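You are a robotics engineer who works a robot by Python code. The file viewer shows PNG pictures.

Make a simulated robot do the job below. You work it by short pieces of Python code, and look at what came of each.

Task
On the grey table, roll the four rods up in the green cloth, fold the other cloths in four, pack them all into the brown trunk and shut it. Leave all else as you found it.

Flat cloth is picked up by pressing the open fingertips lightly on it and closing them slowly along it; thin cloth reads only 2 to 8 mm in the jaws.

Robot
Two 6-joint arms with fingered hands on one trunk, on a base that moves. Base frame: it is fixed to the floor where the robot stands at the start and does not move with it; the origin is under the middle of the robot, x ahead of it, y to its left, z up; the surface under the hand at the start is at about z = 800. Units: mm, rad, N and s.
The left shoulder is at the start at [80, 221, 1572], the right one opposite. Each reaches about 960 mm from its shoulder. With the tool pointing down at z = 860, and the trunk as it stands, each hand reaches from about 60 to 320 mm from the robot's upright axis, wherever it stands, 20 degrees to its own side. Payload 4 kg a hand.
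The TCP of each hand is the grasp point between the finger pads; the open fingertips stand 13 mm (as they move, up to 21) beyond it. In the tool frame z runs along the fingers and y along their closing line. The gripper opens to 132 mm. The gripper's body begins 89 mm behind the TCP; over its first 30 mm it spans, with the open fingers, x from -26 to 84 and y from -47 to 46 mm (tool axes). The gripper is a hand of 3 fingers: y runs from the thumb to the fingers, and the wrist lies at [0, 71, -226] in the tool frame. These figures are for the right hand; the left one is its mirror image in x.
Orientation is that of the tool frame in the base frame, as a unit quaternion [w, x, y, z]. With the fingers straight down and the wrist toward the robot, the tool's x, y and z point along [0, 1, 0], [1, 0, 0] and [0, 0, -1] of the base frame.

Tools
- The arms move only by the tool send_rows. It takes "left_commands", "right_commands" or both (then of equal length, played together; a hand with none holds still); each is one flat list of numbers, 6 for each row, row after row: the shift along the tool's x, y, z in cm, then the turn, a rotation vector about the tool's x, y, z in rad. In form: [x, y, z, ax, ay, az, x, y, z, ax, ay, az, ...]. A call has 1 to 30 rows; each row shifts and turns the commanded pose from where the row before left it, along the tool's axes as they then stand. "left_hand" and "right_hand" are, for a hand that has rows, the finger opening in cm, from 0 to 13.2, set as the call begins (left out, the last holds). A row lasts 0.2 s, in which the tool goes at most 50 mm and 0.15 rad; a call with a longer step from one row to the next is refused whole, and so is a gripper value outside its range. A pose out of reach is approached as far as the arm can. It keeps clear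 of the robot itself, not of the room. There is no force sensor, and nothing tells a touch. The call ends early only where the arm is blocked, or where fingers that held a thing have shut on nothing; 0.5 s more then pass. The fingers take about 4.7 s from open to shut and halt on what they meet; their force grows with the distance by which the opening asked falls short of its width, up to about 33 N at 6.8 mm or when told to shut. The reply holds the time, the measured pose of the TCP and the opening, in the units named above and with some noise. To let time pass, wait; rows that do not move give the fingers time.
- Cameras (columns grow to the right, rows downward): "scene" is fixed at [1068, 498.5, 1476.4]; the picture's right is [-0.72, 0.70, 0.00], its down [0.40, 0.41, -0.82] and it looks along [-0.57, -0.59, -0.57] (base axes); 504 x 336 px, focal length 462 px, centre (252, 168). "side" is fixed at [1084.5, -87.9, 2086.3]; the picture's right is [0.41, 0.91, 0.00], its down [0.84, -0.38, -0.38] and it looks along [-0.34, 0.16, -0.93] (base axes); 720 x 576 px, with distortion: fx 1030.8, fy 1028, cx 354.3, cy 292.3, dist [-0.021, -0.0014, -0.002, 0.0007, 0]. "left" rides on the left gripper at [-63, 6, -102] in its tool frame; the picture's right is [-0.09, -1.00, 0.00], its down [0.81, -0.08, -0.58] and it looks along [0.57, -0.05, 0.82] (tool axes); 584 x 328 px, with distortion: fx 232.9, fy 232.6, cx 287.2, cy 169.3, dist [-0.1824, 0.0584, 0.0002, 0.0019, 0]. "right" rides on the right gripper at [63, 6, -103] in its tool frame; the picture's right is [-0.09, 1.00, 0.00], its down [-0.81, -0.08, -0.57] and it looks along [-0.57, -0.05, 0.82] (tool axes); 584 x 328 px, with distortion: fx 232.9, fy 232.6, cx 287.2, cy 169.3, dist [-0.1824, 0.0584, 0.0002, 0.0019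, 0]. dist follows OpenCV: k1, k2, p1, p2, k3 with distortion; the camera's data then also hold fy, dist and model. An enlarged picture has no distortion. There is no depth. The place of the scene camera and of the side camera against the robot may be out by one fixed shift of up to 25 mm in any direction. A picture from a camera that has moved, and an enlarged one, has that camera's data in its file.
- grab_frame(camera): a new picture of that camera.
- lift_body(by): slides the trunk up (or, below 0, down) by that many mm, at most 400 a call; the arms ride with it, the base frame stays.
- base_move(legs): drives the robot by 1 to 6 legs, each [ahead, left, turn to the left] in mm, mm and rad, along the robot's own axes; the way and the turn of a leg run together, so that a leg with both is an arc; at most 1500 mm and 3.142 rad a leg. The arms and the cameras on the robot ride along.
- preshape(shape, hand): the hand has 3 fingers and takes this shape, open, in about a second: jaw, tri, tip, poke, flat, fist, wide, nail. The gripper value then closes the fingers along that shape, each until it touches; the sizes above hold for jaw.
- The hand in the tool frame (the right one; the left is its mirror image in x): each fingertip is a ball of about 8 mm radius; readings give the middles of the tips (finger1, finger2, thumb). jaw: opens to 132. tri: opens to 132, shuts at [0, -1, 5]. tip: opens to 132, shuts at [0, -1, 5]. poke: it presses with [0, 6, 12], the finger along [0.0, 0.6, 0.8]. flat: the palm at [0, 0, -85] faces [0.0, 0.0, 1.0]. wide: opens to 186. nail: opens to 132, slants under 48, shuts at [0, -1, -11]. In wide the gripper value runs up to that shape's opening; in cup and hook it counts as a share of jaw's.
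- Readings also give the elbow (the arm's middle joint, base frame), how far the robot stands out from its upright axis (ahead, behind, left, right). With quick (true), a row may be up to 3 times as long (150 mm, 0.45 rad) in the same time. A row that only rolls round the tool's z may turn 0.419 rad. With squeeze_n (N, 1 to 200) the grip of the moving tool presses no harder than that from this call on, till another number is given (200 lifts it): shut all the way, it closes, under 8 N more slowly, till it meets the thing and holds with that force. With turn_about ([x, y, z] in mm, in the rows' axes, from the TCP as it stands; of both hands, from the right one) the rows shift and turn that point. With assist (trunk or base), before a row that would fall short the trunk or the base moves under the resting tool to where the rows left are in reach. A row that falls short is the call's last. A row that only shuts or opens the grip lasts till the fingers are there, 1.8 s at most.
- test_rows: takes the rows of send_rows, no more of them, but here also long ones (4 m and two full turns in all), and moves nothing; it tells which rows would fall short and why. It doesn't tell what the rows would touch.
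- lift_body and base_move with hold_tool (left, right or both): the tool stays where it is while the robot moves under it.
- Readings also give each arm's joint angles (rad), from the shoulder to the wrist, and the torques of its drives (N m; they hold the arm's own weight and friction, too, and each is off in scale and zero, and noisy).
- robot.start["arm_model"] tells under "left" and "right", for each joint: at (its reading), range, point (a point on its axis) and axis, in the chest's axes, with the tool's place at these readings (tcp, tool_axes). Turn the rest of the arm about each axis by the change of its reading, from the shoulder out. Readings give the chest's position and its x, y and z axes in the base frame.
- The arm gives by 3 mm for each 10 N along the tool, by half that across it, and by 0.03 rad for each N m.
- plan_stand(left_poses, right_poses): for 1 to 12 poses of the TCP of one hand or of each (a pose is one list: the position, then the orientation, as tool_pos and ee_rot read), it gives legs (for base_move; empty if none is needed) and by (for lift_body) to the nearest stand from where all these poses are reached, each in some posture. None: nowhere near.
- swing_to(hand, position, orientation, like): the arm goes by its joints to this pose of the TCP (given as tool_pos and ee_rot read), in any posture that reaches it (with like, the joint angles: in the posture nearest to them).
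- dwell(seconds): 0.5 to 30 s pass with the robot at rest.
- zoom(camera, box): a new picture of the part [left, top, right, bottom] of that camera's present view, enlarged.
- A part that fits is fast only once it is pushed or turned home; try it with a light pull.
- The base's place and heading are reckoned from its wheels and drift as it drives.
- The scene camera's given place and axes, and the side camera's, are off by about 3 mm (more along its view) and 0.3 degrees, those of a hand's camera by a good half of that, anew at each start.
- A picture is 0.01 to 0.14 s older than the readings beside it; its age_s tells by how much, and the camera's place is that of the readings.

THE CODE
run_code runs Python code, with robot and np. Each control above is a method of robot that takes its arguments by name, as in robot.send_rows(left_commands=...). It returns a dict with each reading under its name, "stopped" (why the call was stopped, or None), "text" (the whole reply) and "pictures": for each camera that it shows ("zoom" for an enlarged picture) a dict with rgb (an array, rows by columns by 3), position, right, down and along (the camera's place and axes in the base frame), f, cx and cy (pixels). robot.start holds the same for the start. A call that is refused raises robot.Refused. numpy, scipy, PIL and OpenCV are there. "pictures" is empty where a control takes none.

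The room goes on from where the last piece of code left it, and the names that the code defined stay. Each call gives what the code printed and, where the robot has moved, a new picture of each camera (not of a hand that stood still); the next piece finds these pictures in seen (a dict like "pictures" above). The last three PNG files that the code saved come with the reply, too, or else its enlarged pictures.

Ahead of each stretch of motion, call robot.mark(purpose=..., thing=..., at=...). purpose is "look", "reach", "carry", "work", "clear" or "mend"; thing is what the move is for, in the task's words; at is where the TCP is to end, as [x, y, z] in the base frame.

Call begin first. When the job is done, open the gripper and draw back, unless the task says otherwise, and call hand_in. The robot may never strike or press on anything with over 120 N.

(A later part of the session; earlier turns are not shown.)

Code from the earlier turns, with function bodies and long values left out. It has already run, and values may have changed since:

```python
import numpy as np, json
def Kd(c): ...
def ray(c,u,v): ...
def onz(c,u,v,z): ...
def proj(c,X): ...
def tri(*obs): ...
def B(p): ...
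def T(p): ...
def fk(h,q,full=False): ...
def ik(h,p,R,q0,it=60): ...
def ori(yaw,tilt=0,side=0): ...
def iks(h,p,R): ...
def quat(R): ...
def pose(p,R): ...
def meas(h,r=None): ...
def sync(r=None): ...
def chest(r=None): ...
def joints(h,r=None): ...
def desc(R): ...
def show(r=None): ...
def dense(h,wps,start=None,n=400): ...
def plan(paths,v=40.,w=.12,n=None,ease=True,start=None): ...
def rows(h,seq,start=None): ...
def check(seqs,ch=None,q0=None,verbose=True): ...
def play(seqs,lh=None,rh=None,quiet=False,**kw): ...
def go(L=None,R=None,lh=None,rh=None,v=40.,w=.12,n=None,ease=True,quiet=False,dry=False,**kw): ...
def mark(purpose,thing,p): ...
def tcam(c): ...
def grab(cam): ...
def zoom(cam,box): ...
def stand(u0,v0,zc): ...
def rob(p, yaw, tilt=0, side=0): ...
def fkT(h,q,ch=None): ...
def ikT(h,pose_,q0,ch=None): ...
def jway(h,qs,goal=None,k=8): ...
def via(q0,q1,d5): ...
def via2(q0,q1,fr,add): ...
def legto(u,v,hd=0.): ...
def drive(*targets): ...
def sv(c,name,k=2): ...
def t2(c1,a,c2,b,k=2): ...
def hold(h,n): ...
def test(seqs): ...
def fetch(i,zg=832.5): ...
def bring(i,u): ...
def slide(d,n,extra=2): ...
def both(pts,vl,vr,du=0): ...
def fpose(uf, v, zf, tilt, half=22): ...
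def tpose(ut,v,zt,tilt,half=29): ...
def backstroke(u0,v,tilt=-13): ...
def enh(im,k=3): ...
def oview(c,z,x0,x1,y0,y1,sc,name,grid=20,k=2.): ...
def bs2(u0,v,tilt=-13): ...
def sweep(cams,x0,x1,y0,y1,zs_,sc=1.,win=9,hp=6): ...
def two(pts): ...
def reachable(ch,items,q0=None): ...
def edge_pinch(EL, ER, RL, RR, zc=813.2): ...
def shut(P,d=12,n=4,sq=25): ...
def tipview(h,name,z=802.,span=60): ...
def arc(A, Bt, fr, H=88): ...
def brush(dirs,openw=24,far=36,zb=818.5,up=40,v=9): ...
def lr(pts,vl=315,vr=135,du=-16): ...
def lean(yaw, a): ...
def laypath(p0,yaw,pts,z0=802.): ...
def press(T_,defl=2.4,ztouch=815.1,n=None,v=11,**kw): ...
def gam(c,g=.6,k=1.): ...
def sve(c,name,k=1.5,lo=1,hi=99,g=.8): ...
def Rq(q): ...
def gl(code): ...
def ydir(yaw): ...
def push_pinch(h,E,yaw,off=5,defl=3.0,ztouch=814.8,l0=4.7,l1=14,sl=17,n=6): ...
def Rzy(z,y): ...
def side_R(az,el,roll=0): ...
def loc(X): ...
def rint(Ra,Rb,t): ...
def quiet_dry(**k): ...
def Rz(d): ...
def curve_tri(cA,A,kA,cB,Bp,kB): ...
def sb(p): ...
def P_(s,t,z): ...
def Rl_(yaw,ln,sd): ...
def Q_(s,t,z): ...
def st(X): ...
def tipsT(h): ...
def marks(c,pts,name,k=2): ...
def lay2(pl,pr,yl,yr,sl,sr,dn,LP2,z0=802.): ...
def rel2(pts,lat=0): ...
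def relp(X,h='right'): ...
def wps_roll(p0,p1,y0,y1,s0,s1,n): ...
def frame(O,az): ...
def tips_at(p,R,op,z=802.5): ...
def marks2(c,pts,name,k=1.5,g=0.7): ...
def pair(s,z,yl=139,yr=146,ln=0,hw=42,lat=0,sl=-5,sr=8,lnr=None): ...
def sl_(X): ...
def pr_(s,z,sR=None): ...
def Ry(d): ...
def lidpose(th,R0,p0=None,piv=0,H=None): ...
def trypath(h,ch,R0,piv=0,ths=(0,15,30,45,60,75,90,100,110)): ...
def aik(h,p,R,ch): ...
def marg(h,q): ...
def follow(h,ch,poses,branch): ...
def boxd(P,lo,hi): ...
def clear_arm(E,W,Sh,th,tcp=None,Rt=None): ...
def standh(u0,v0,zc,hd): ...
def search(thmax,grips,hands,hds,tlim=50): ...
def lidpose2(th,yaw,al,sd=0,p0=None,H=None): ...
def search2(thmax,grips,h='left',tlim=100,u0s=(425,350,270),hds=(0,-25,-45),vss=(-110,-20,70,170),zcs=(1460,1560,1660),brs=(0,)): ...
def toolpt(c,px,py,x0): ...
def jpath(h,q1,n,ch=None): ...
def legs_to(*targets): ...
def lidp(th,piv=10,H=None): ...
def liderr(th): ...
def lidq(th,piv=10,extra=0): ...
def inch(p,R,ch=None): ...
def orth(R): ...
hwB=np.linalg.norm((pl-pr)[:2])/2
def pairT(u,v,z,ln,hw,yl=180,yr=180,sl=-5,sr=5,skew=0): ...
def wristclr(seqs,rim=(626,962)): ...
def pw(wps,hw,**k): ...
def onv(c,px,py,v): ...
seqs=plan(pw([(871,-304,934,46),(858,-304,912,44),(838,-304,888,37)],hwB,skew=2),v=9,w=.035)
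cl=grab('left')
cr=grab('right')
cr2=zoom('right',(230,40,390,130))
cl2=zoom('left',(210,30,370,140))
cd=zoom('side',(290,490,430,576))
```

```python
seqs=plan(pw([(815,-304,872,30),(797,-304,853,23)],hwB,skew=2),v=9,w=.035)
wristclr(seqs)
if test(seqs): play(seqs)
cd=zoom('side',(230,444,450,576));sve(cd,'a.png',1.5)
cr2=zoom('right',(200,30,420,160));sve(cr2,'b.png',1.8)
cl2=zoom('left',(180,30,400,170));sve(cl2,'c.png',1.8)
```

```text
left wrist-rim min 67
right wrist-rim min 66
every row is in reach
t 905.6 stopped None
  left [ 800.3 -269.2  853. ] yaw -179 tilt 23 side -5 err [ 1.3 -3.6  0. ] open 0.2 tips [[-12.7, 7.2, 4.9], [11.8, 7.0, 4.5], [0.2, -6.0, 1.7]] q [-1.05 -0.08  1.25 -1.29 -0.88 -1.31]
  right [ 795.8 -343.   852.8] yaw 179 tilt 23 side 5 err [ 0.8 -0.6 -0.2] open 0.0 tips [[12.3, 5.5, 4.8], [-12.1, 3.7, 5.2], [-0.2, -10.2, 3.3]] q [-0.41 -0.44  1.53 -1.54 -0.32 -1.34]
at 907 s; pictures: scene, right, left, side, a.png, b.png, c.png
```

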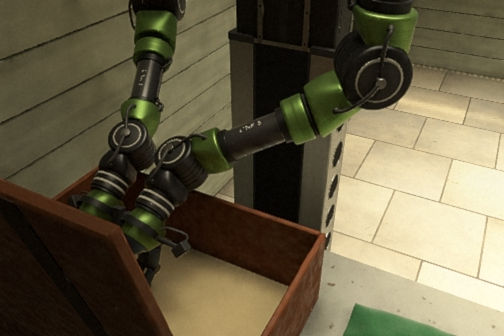

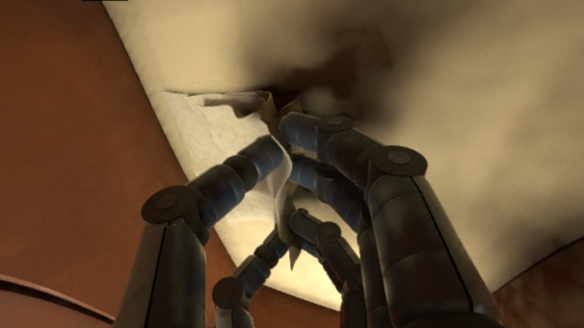

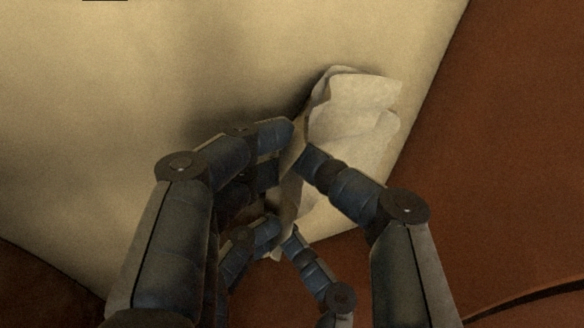

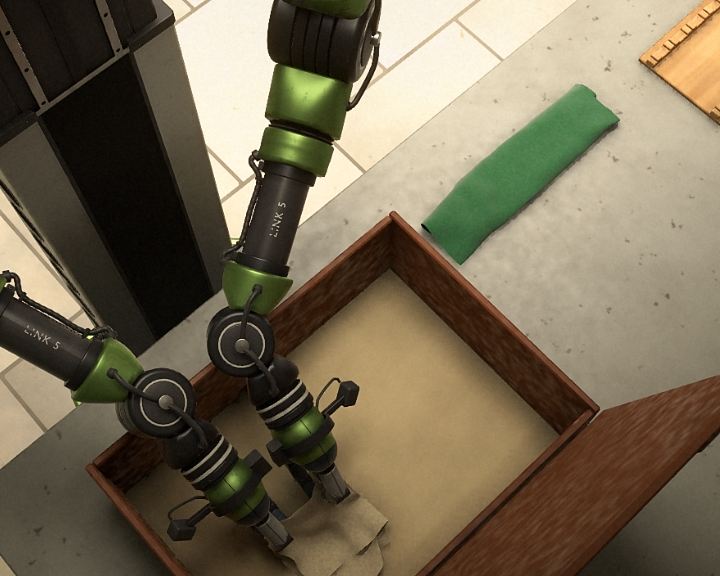

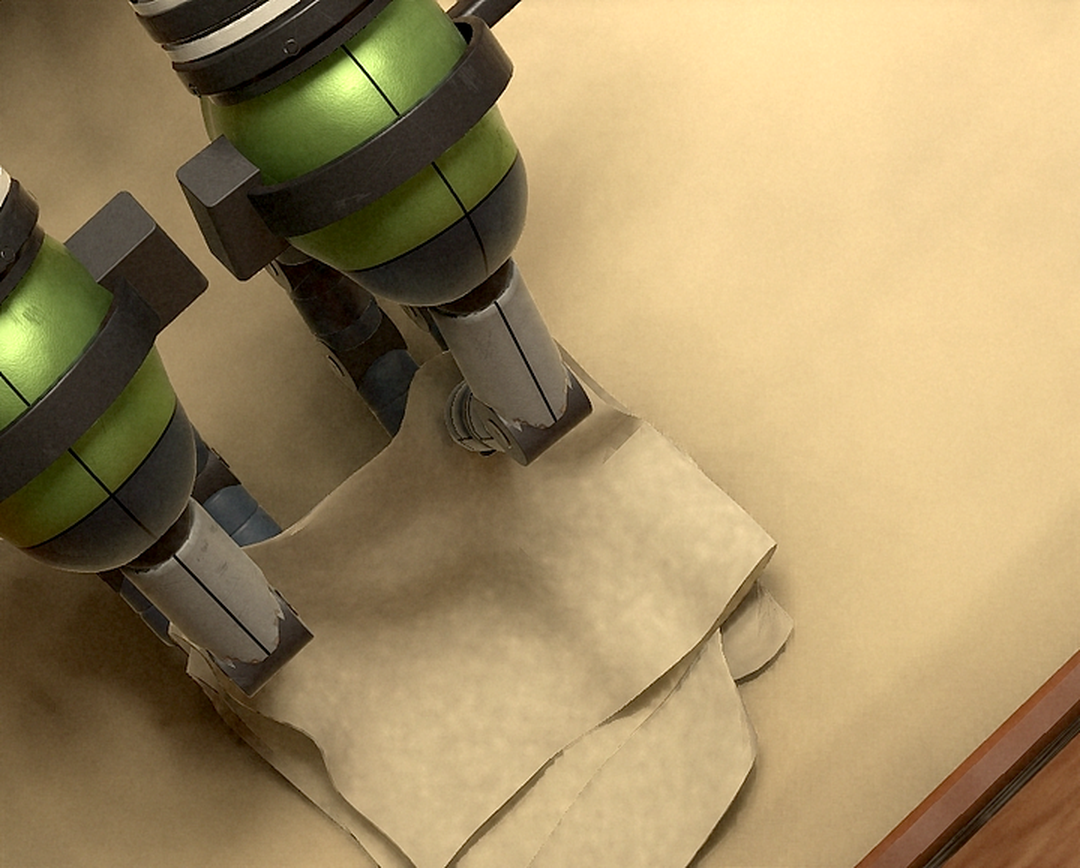

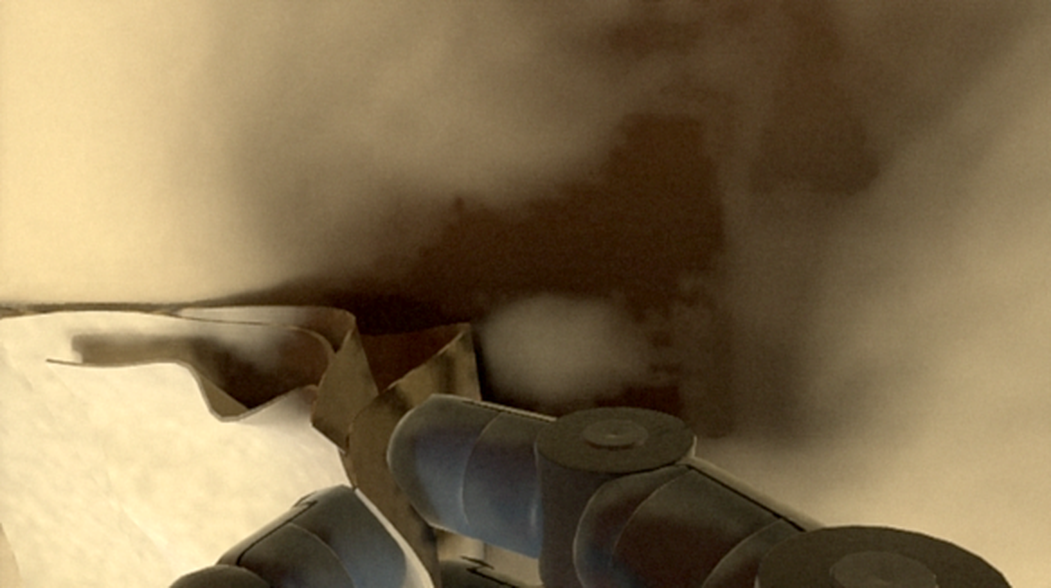

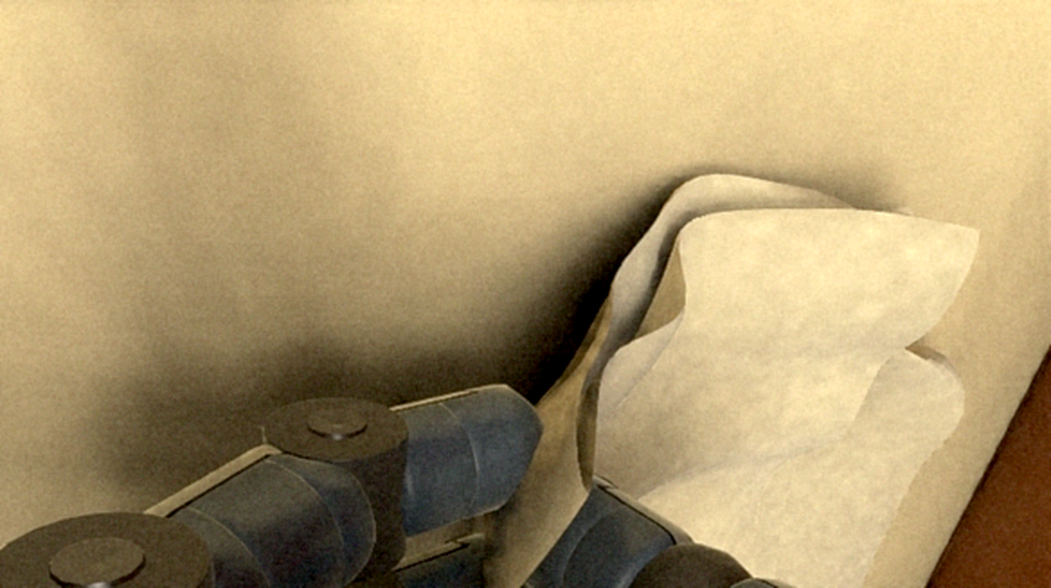

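```python
seqs=plan(pw([(781,-304,843,17),(768,-304,833,11)],hwB,skew=2),v=8,w=.04)
wristclr(seqs)
if test(seqs): play(seqs)
cd=zoom('side',(230,444,450,576));sve(cd,'a.png',1.5)
cr2=zoom('right',(130,30,420,200));sve(cr2,'b.png',1.8)
cl2=zoom('left',(170,30,460,200));sve(cl2,'c.png',1.8)
```

```text
left wrist-rim min 74
right wrist-rim min 73
every row is in reach
t 908.7 stopped None
  left [ 771.5 -268.9  833.5] yaw -179 tilt 11 side -5 err [ 1.5 -3.2  0.5] open 0.2 tips [[-12.7, 7.2, 4.9], [11.8, 7.0, 4.5], [0.2, -6.0, 1.7]] q [-1.02 -0.08  1.28 -0.99 -0.84 -1.53]
  right [ 766.7 -342.7  833.3] yaw 179 tilt 11 side 5 err [ 0.7 -0.3  0.3] open 0.0 tips [[12.3, 5.5, 4.8], [-12.1, 3.7, 5.2], [-0.2, -10.2, 3.3]] q [-0.38 -0.43  1.56 -0.78 -0.35 -2.08]
at 909 s; pictures: scene, right, left, side, a.png, b.png, c.png
```

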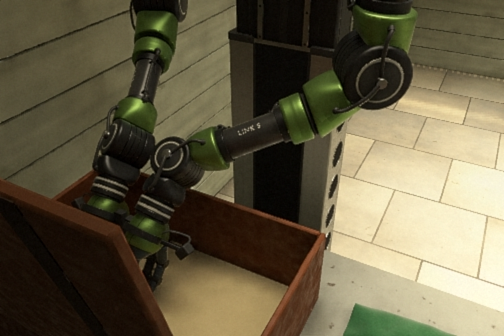

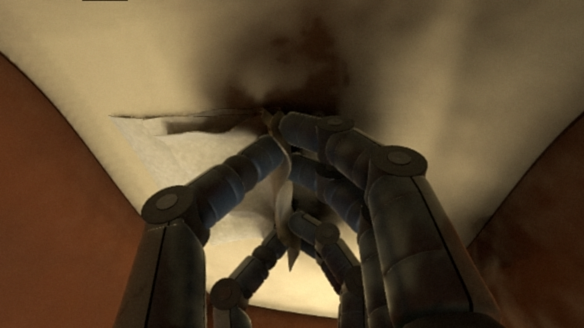

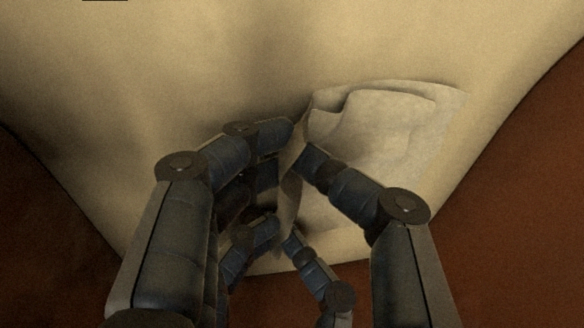

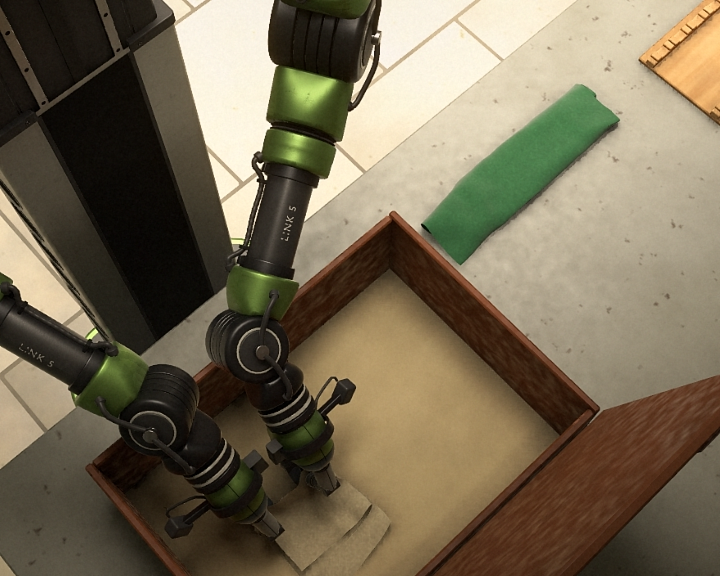

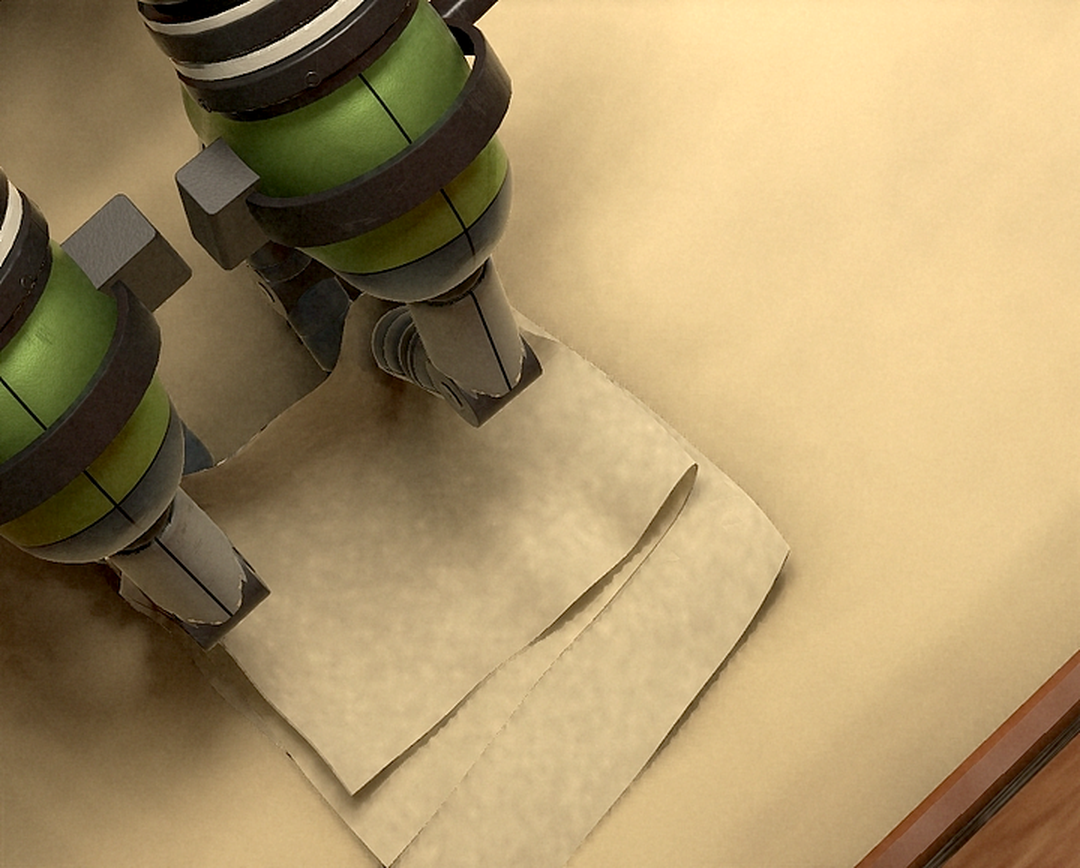

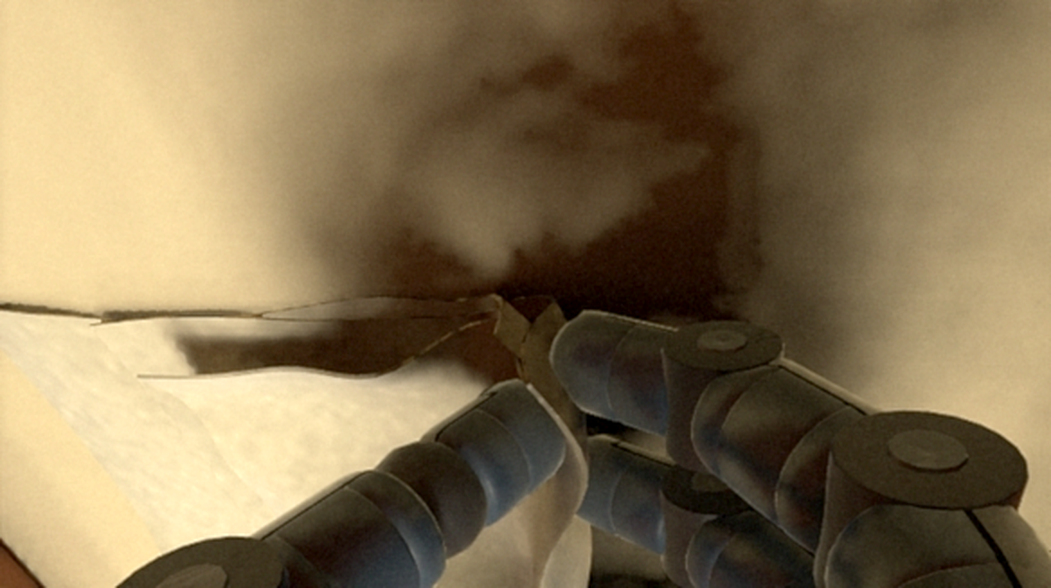

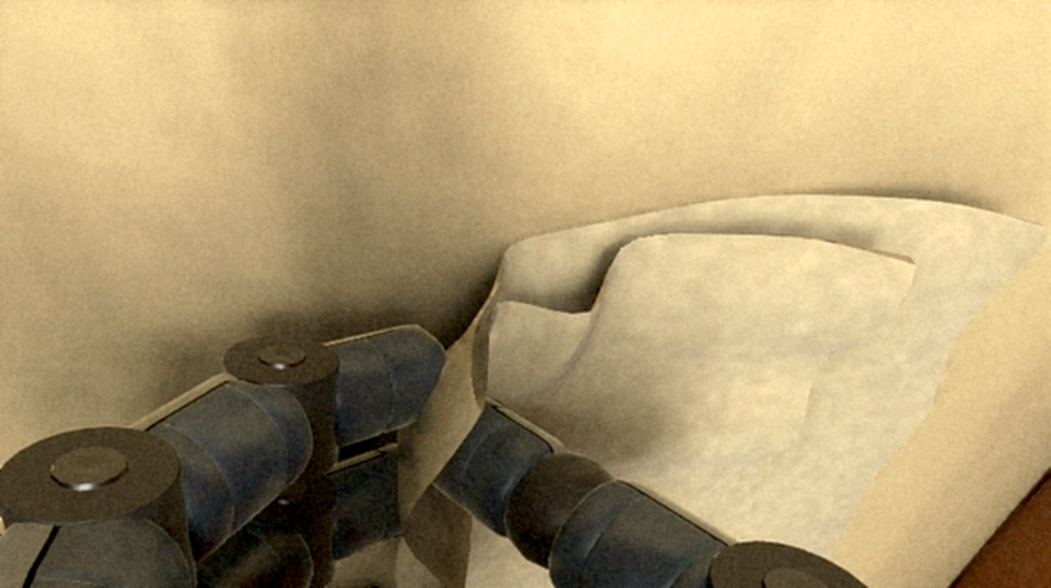

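```python
cr=grab('right');cl=grab('left')
oview(cr,815,720,950,-400,-200,4,'a.png');oview(cl,815,720,950,-400,-200,4,'b.png')
k=1.5
print('side L4 left',onz(cd,697/k,467/k,820).round(0),'L4 right',onz(cd,353/k,795/k,818).round(0),'L2 left',onz(cd,789/k,551/k,815).round(0),'L3 right',onz(cd,388/k,866/k,815).round(0))
print([ (h,np.ravel(proj(cd,tipsT(h)[2])).round(0)*k) for h in ('left','right')])
print('rim',onz(cd,1080/k,655/k,962).round(0),onz(cd,857/k,866/k,962).round(0))
```

```text
side L4 left [ 846. -244.  820.] L4 right [ 848. -360.  818.] L2 left [ 876. -241.  815.] L3 right [ 866. -365.  815.]
[('left', array([438., 321.])), ('right', array([216. , 520.5]))]
rim [ 951. -230.  962.] [ 950. -297.  962.]
at 909 s; pictures: a.png, b.png
```

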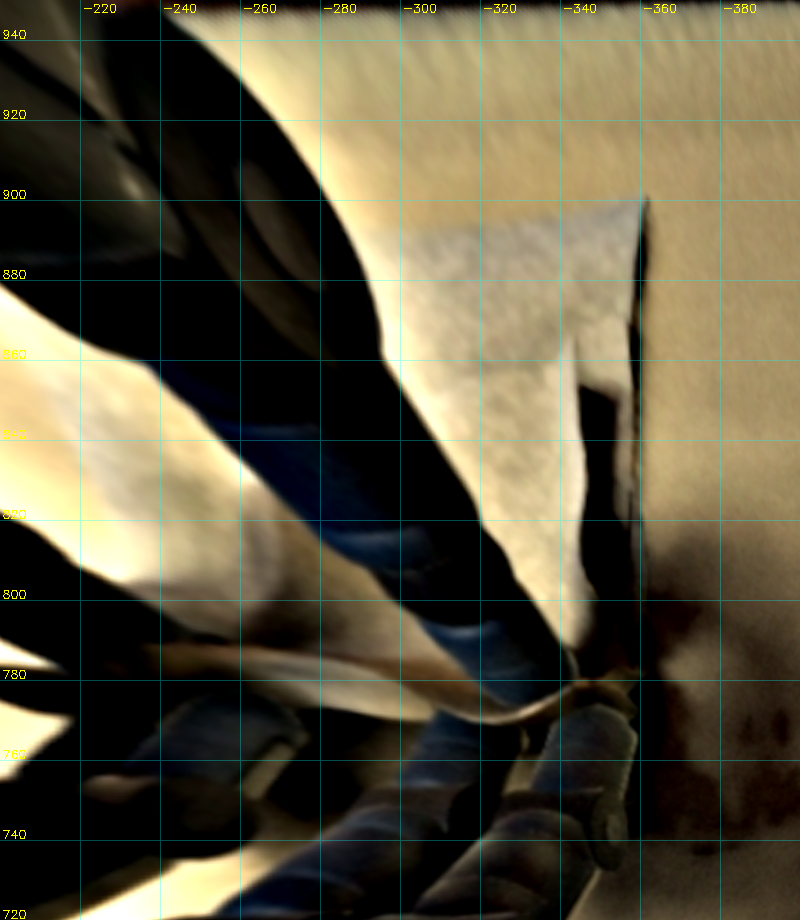

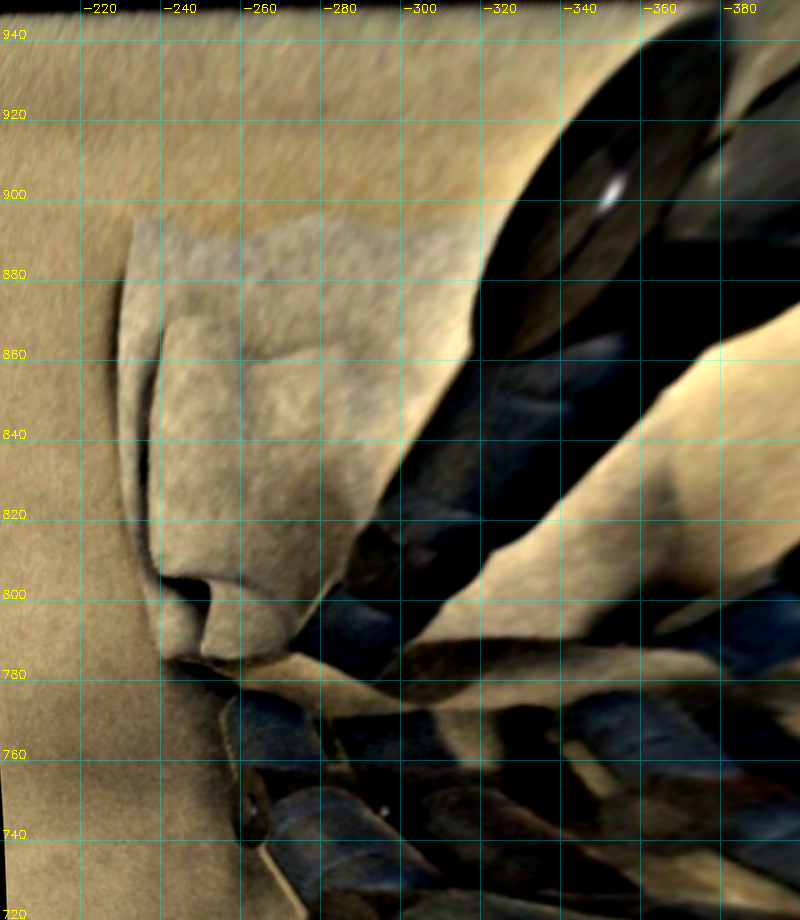

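```python
mark('mend','beige cloth: even the ends',(868,-304,918))
seqs=plan(pw([(800,-304,860,15),(835,-304,893,24),(858,-304,918,36),(868,-304,918,45)],hwB,skew=2),v=13,w=.045)
wristclr(seqs)
if test(seqs): play(seqs)
cd=zoom('side',(250,456,450,576));sve(cd,'a.png',1.5)
cr2=zoom('right',(220,20,420,140));sve(cr2,'b.png',1.8)
cl2=zoom('left',(180,20,380,140));sve(cl2,'c.png',1.8)
```

```text
left wrist-rim min 73
right wrist-rim min 72
every row is in reach
t 912.7 stopped None
  left [ 870.7 -269.1  917.9] yaw -178 tilt 45 side -5 err [ 0.7 -3.5 -0.1] open 0.2 tips [[-12.7, 7.2, 4.9], [11.8, 7.0, 4.5], [0.2, -6.0, 1.7]] q [-1.02 -0.05  1.2  -1.76 -0.98 -1.04]
  right [ 866.8 -343.   917.8] yaw 178 tilt 45 side 5 err [ 0.8 -0.6 -0.2] open 0.0 tips [[12.3, 5.5, 4.8], [-12.1, 3.7, 5.2], [-0.2, -10.2, 3.3]] q [-0.39 -0.4   1.5  -2.36 -0.52 -0.6 ]
at 913 s; pictures: scene, right, left, side, a.png, b.png, c.png
```

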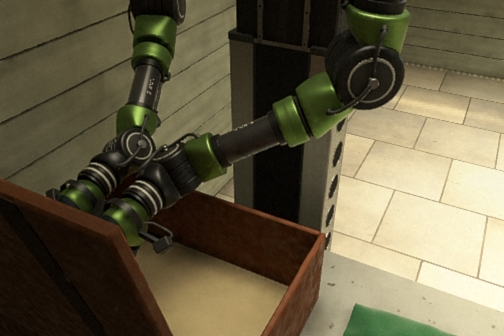

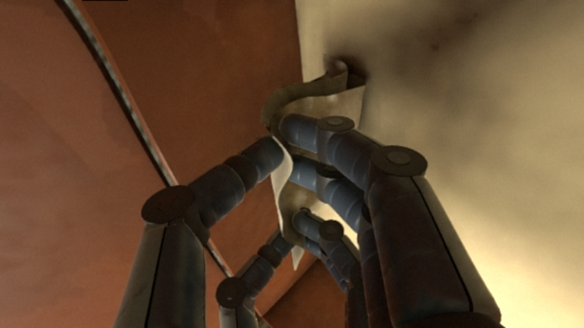

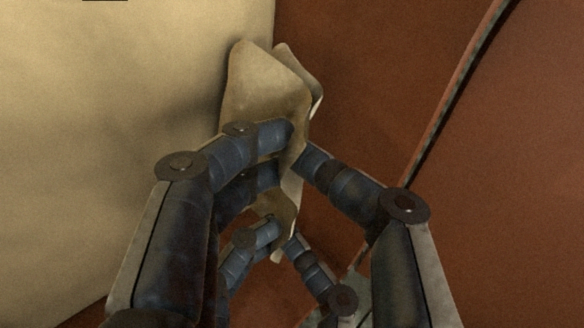

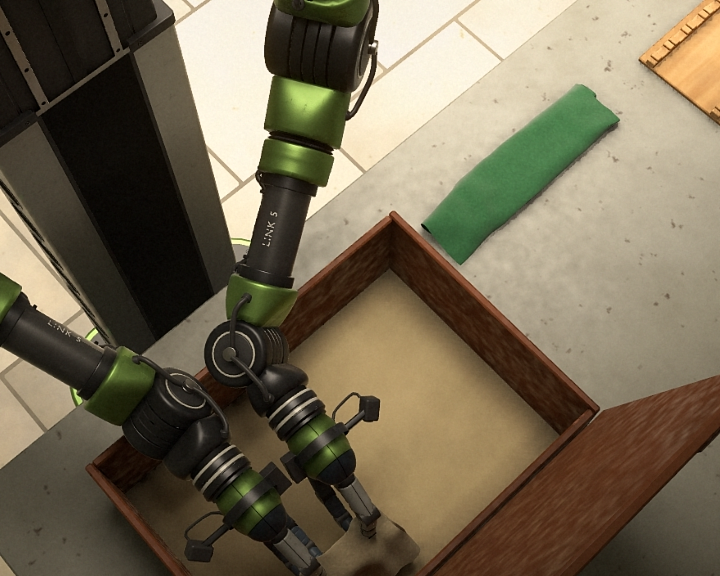

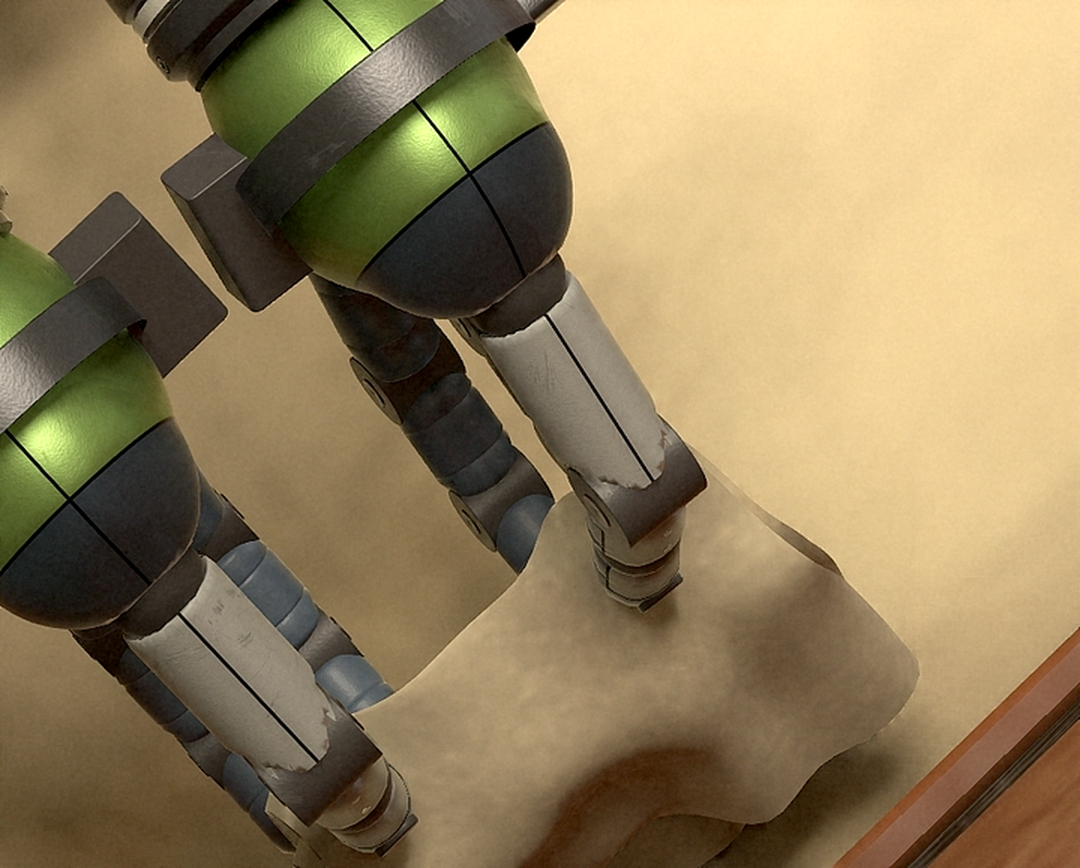

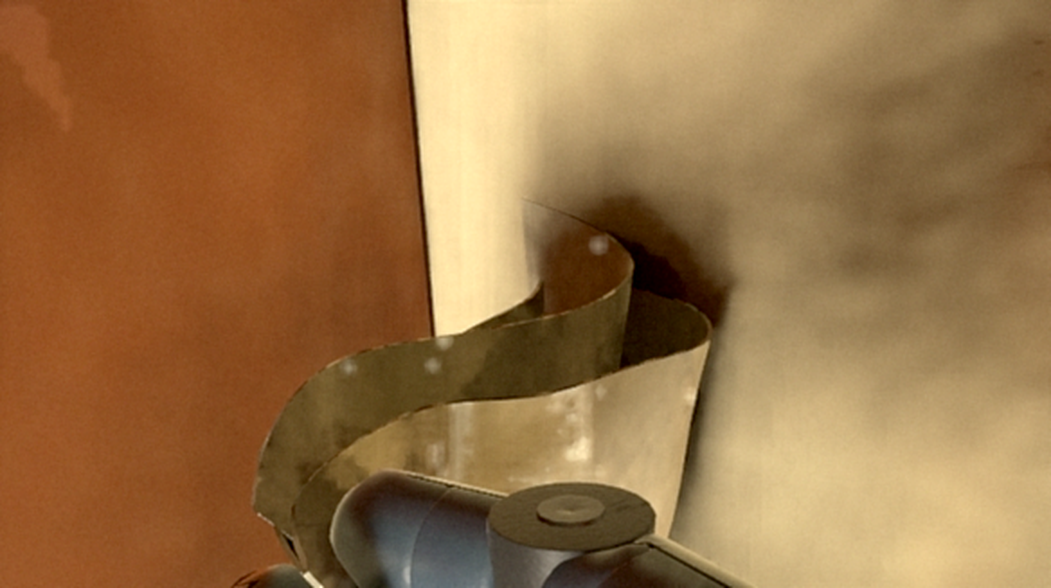

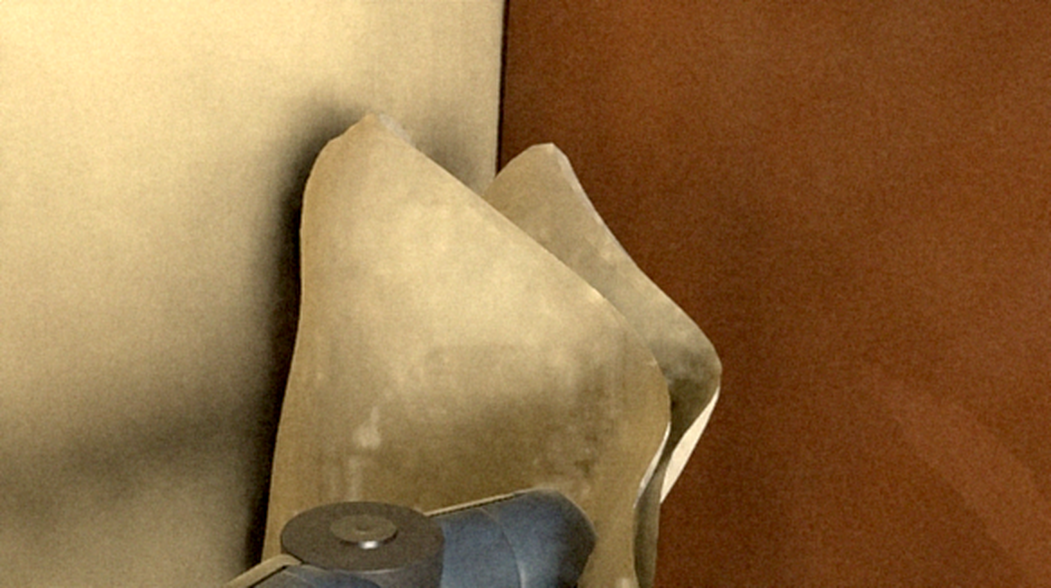

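```python
k=1.8
print('L2 right end',onz(cr2,525/k,200/k,814).round(0),'belly L2',onz(cr2,632/k,265/k,820).round(0),'belly L1',onz(cr2,710/k,335/k,820).round(0))
print('L3 right corner',[onz(cr2,541/k,283/k,z).round(0) for z in (816,826,836)])
print('L12 left',[onz(cl2,375/k,114/k,z).round(0) for z in (816,826,836)])
print('L34 left',[onz(cl2,550/k,144/k,z).round(0) for z in (836,846,856)], tri((cl2,550/k,144/k),(cd,918/1.5,665/1.5)))
```

```text
L2 right end [ 920. -366.  814.] belly L2 [ 892. -359.  820.] belly L1 [ 876. -349.  820.]
L3 right corner [array([ 915., -352.,  816.]), array([ 908., -356.,  826.]), array([ 900., -360.,  836.])]
L12 left [array([ 917., -232.,  816.]), array([ 910., -230.,  826.]), array([ 902., -228.,  836.])]
L34 left [array([ 941., -233.,  836.]), array([ 931., -231.,  846.]), array([ 921., -228.,  856.])] (array([ 928. , -235.9,  846.6]), [5.9, 5.9])
at 913 s; pictures: none, as the robot has not moved
```

```python
seqs=plan(pw([(873,-304,905,46),(862,-304,886,41),(850,-304,868,35)],hwB,skew=2),v=9,w=.035)
wristclr(seqs)
if test(seqs): play(seqs)
cd=zoom('side',(250,456,450,576));sve(cd,'a.png',1.5)
cr2=zoom('right',(200,30,400,150));sve(cr2,'b.png',1.8)
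cl2=zoom('left',(180,20,380,140));sve(cl2,'c.png',1.8)
```

```text
left wrist-rim min 60
right wrist-rim min 57
every row is in reach
t 915.6 stopped None
  left [ 853.6 -268.9  867.4] yaw -178 tilt 35 side -4 err [ 1.6 -3.3 -0.6] open 0.2 tips [[-12.7, 7.2, 4.9], [11.8, 7.0, 4.5], [0.2, -6.0, 1.7]] q [-1.   -0.01  1.1  -1.62 -0.9  -1.08]
  right [ 849.4 -343.   867.4] yaw 178 tilt 35 side 5 err [ 1.4 -0.6 -0.6] open 0.0 tips [[12.3, 5.5, 4.8], [-12.1, 3.7, 5.2], [-0.2, -10.2, 3.3]] q [-0.37 -0.37  1.41 -2.22 -0.41 -0.7 ]
at 916 s; pictures: scene, right, left, side, a.png, b.png, c.png
```

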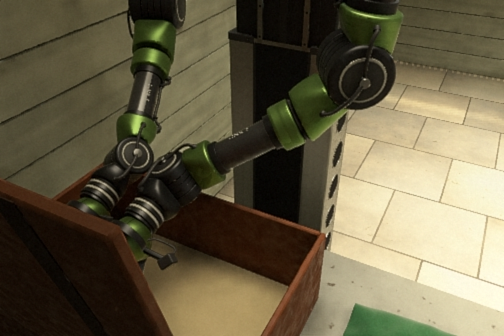

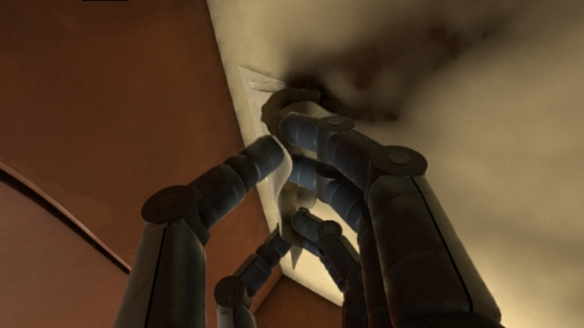

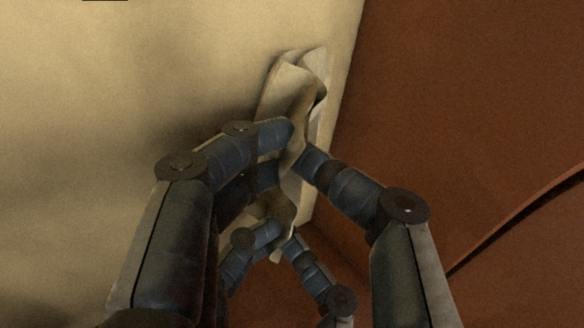

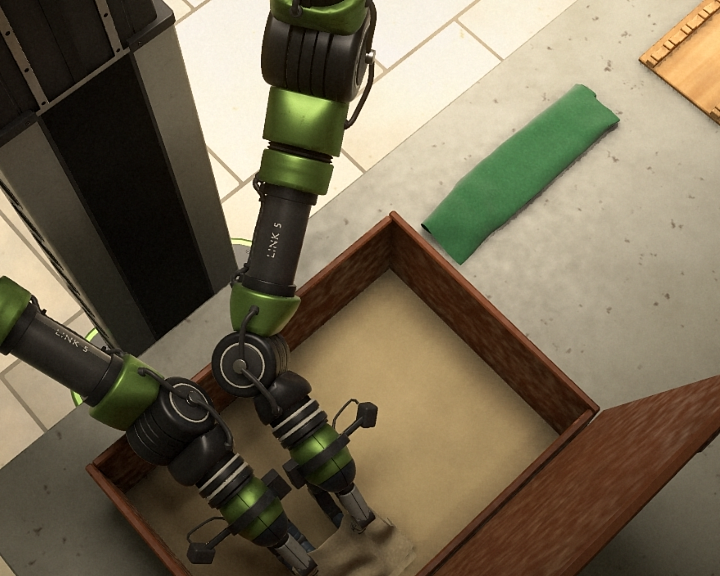

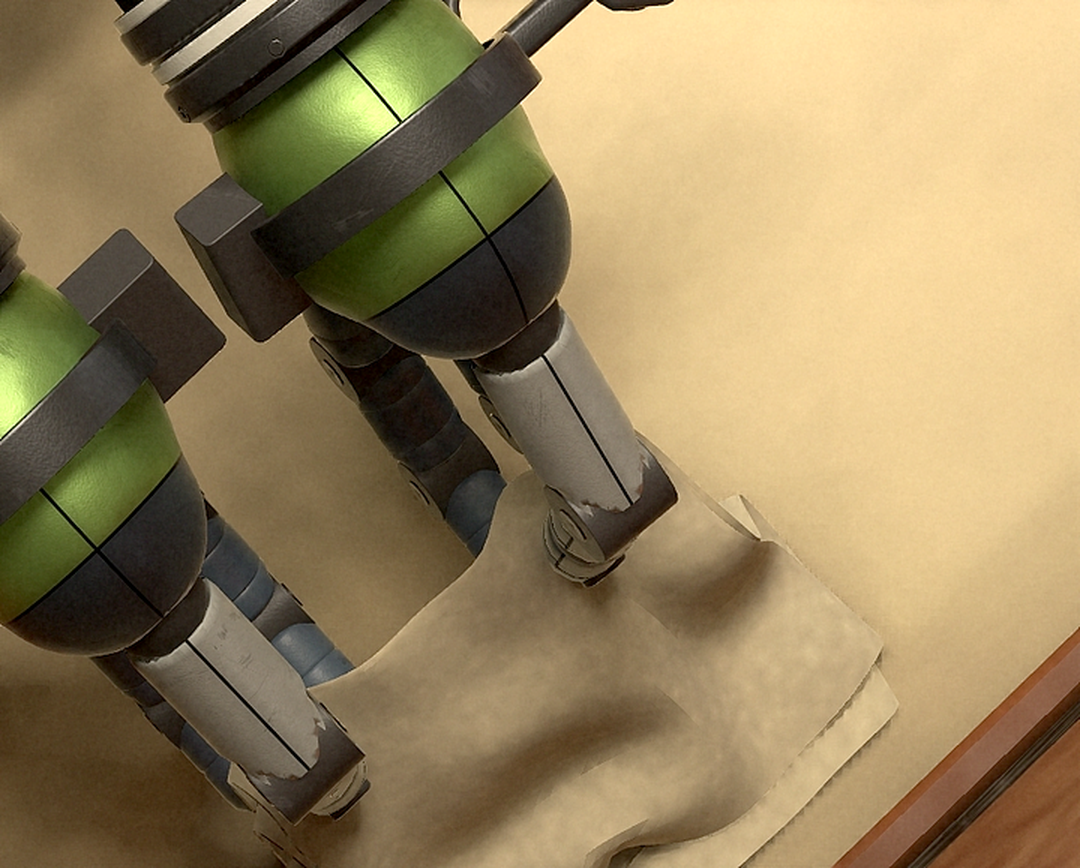

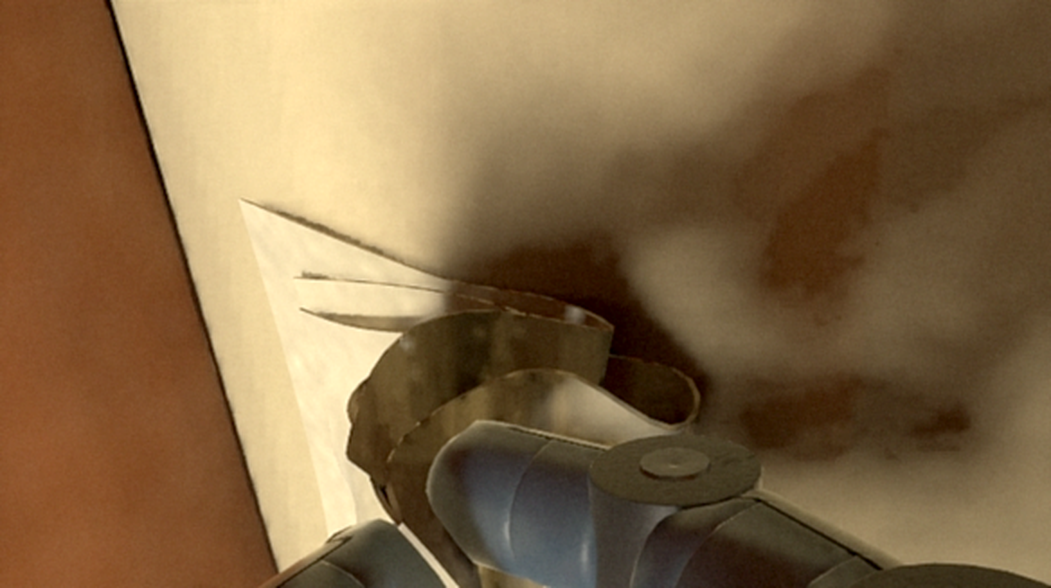

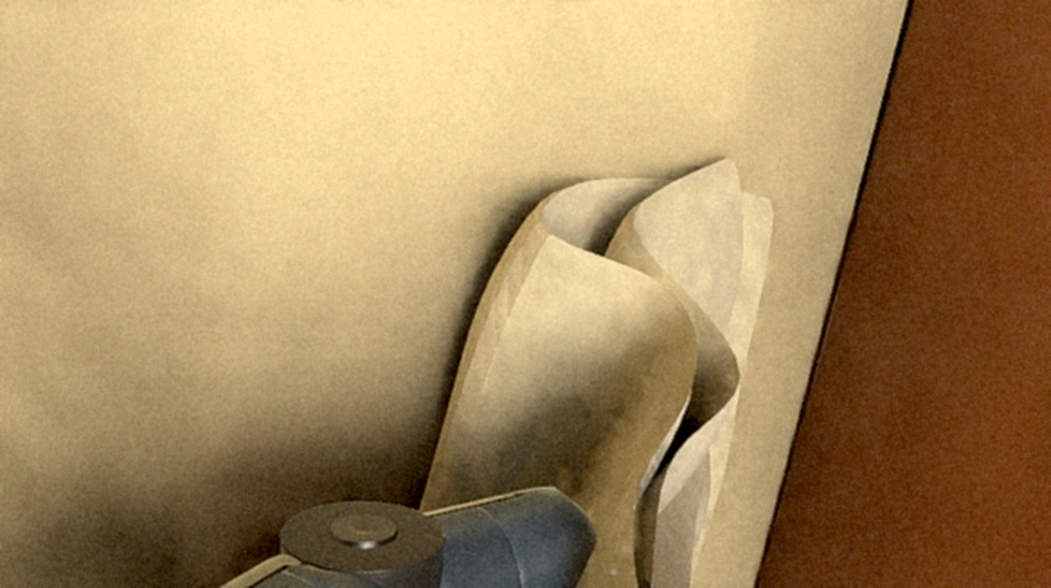

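```python
seqs=plan(pw([(834,-304,853,28),(820,-304,841,21)],hwB,skew=2),v=8,w=.04)
wristclr(seqs)
if test(seqs): play(seqs)
cd=zoom('side',(250,456,450,576));sve(cd,'a.png',1.5)
cr2=zoom('right',(150,40,400,190));sve(cr2,'b.png',1.8)
cl2=zoom('left',(180,30,430,180));sve(cl2,'c.png',1.8)
```

```text
left wrist-rim min 63
right wrist-rim min 61
every row is in reach
t 917.9 stopped None
  left [ 823.5 -268.6  841. ] yaw -179 tilt 21 side -5 err [ 1.5 -3.   0. ] open 0.2 tips [[-12.7, 7.2, 4.9], [11.8, 7.0, 4.5], [0.2, -6.0, 1.7]] q [-0.97 -0.03  1.17 -1.27 -0.8  -1.35]
  right [ 818.9 -342.3  841.1] yaw 179 tilt 21 side 5 err [0.9 0.1 0.1] open 0.0 tips [[12.3, 5.5, 4.8], [-12.1, 3.7, 5.2], [-0.2, -10.2, 3.3]] q [-0.35 -0.37  1.47 -1.38 -0.26 -1.52]
at 918 s; pictures: scene, right, left, side, a.png, b.png, c.png
```

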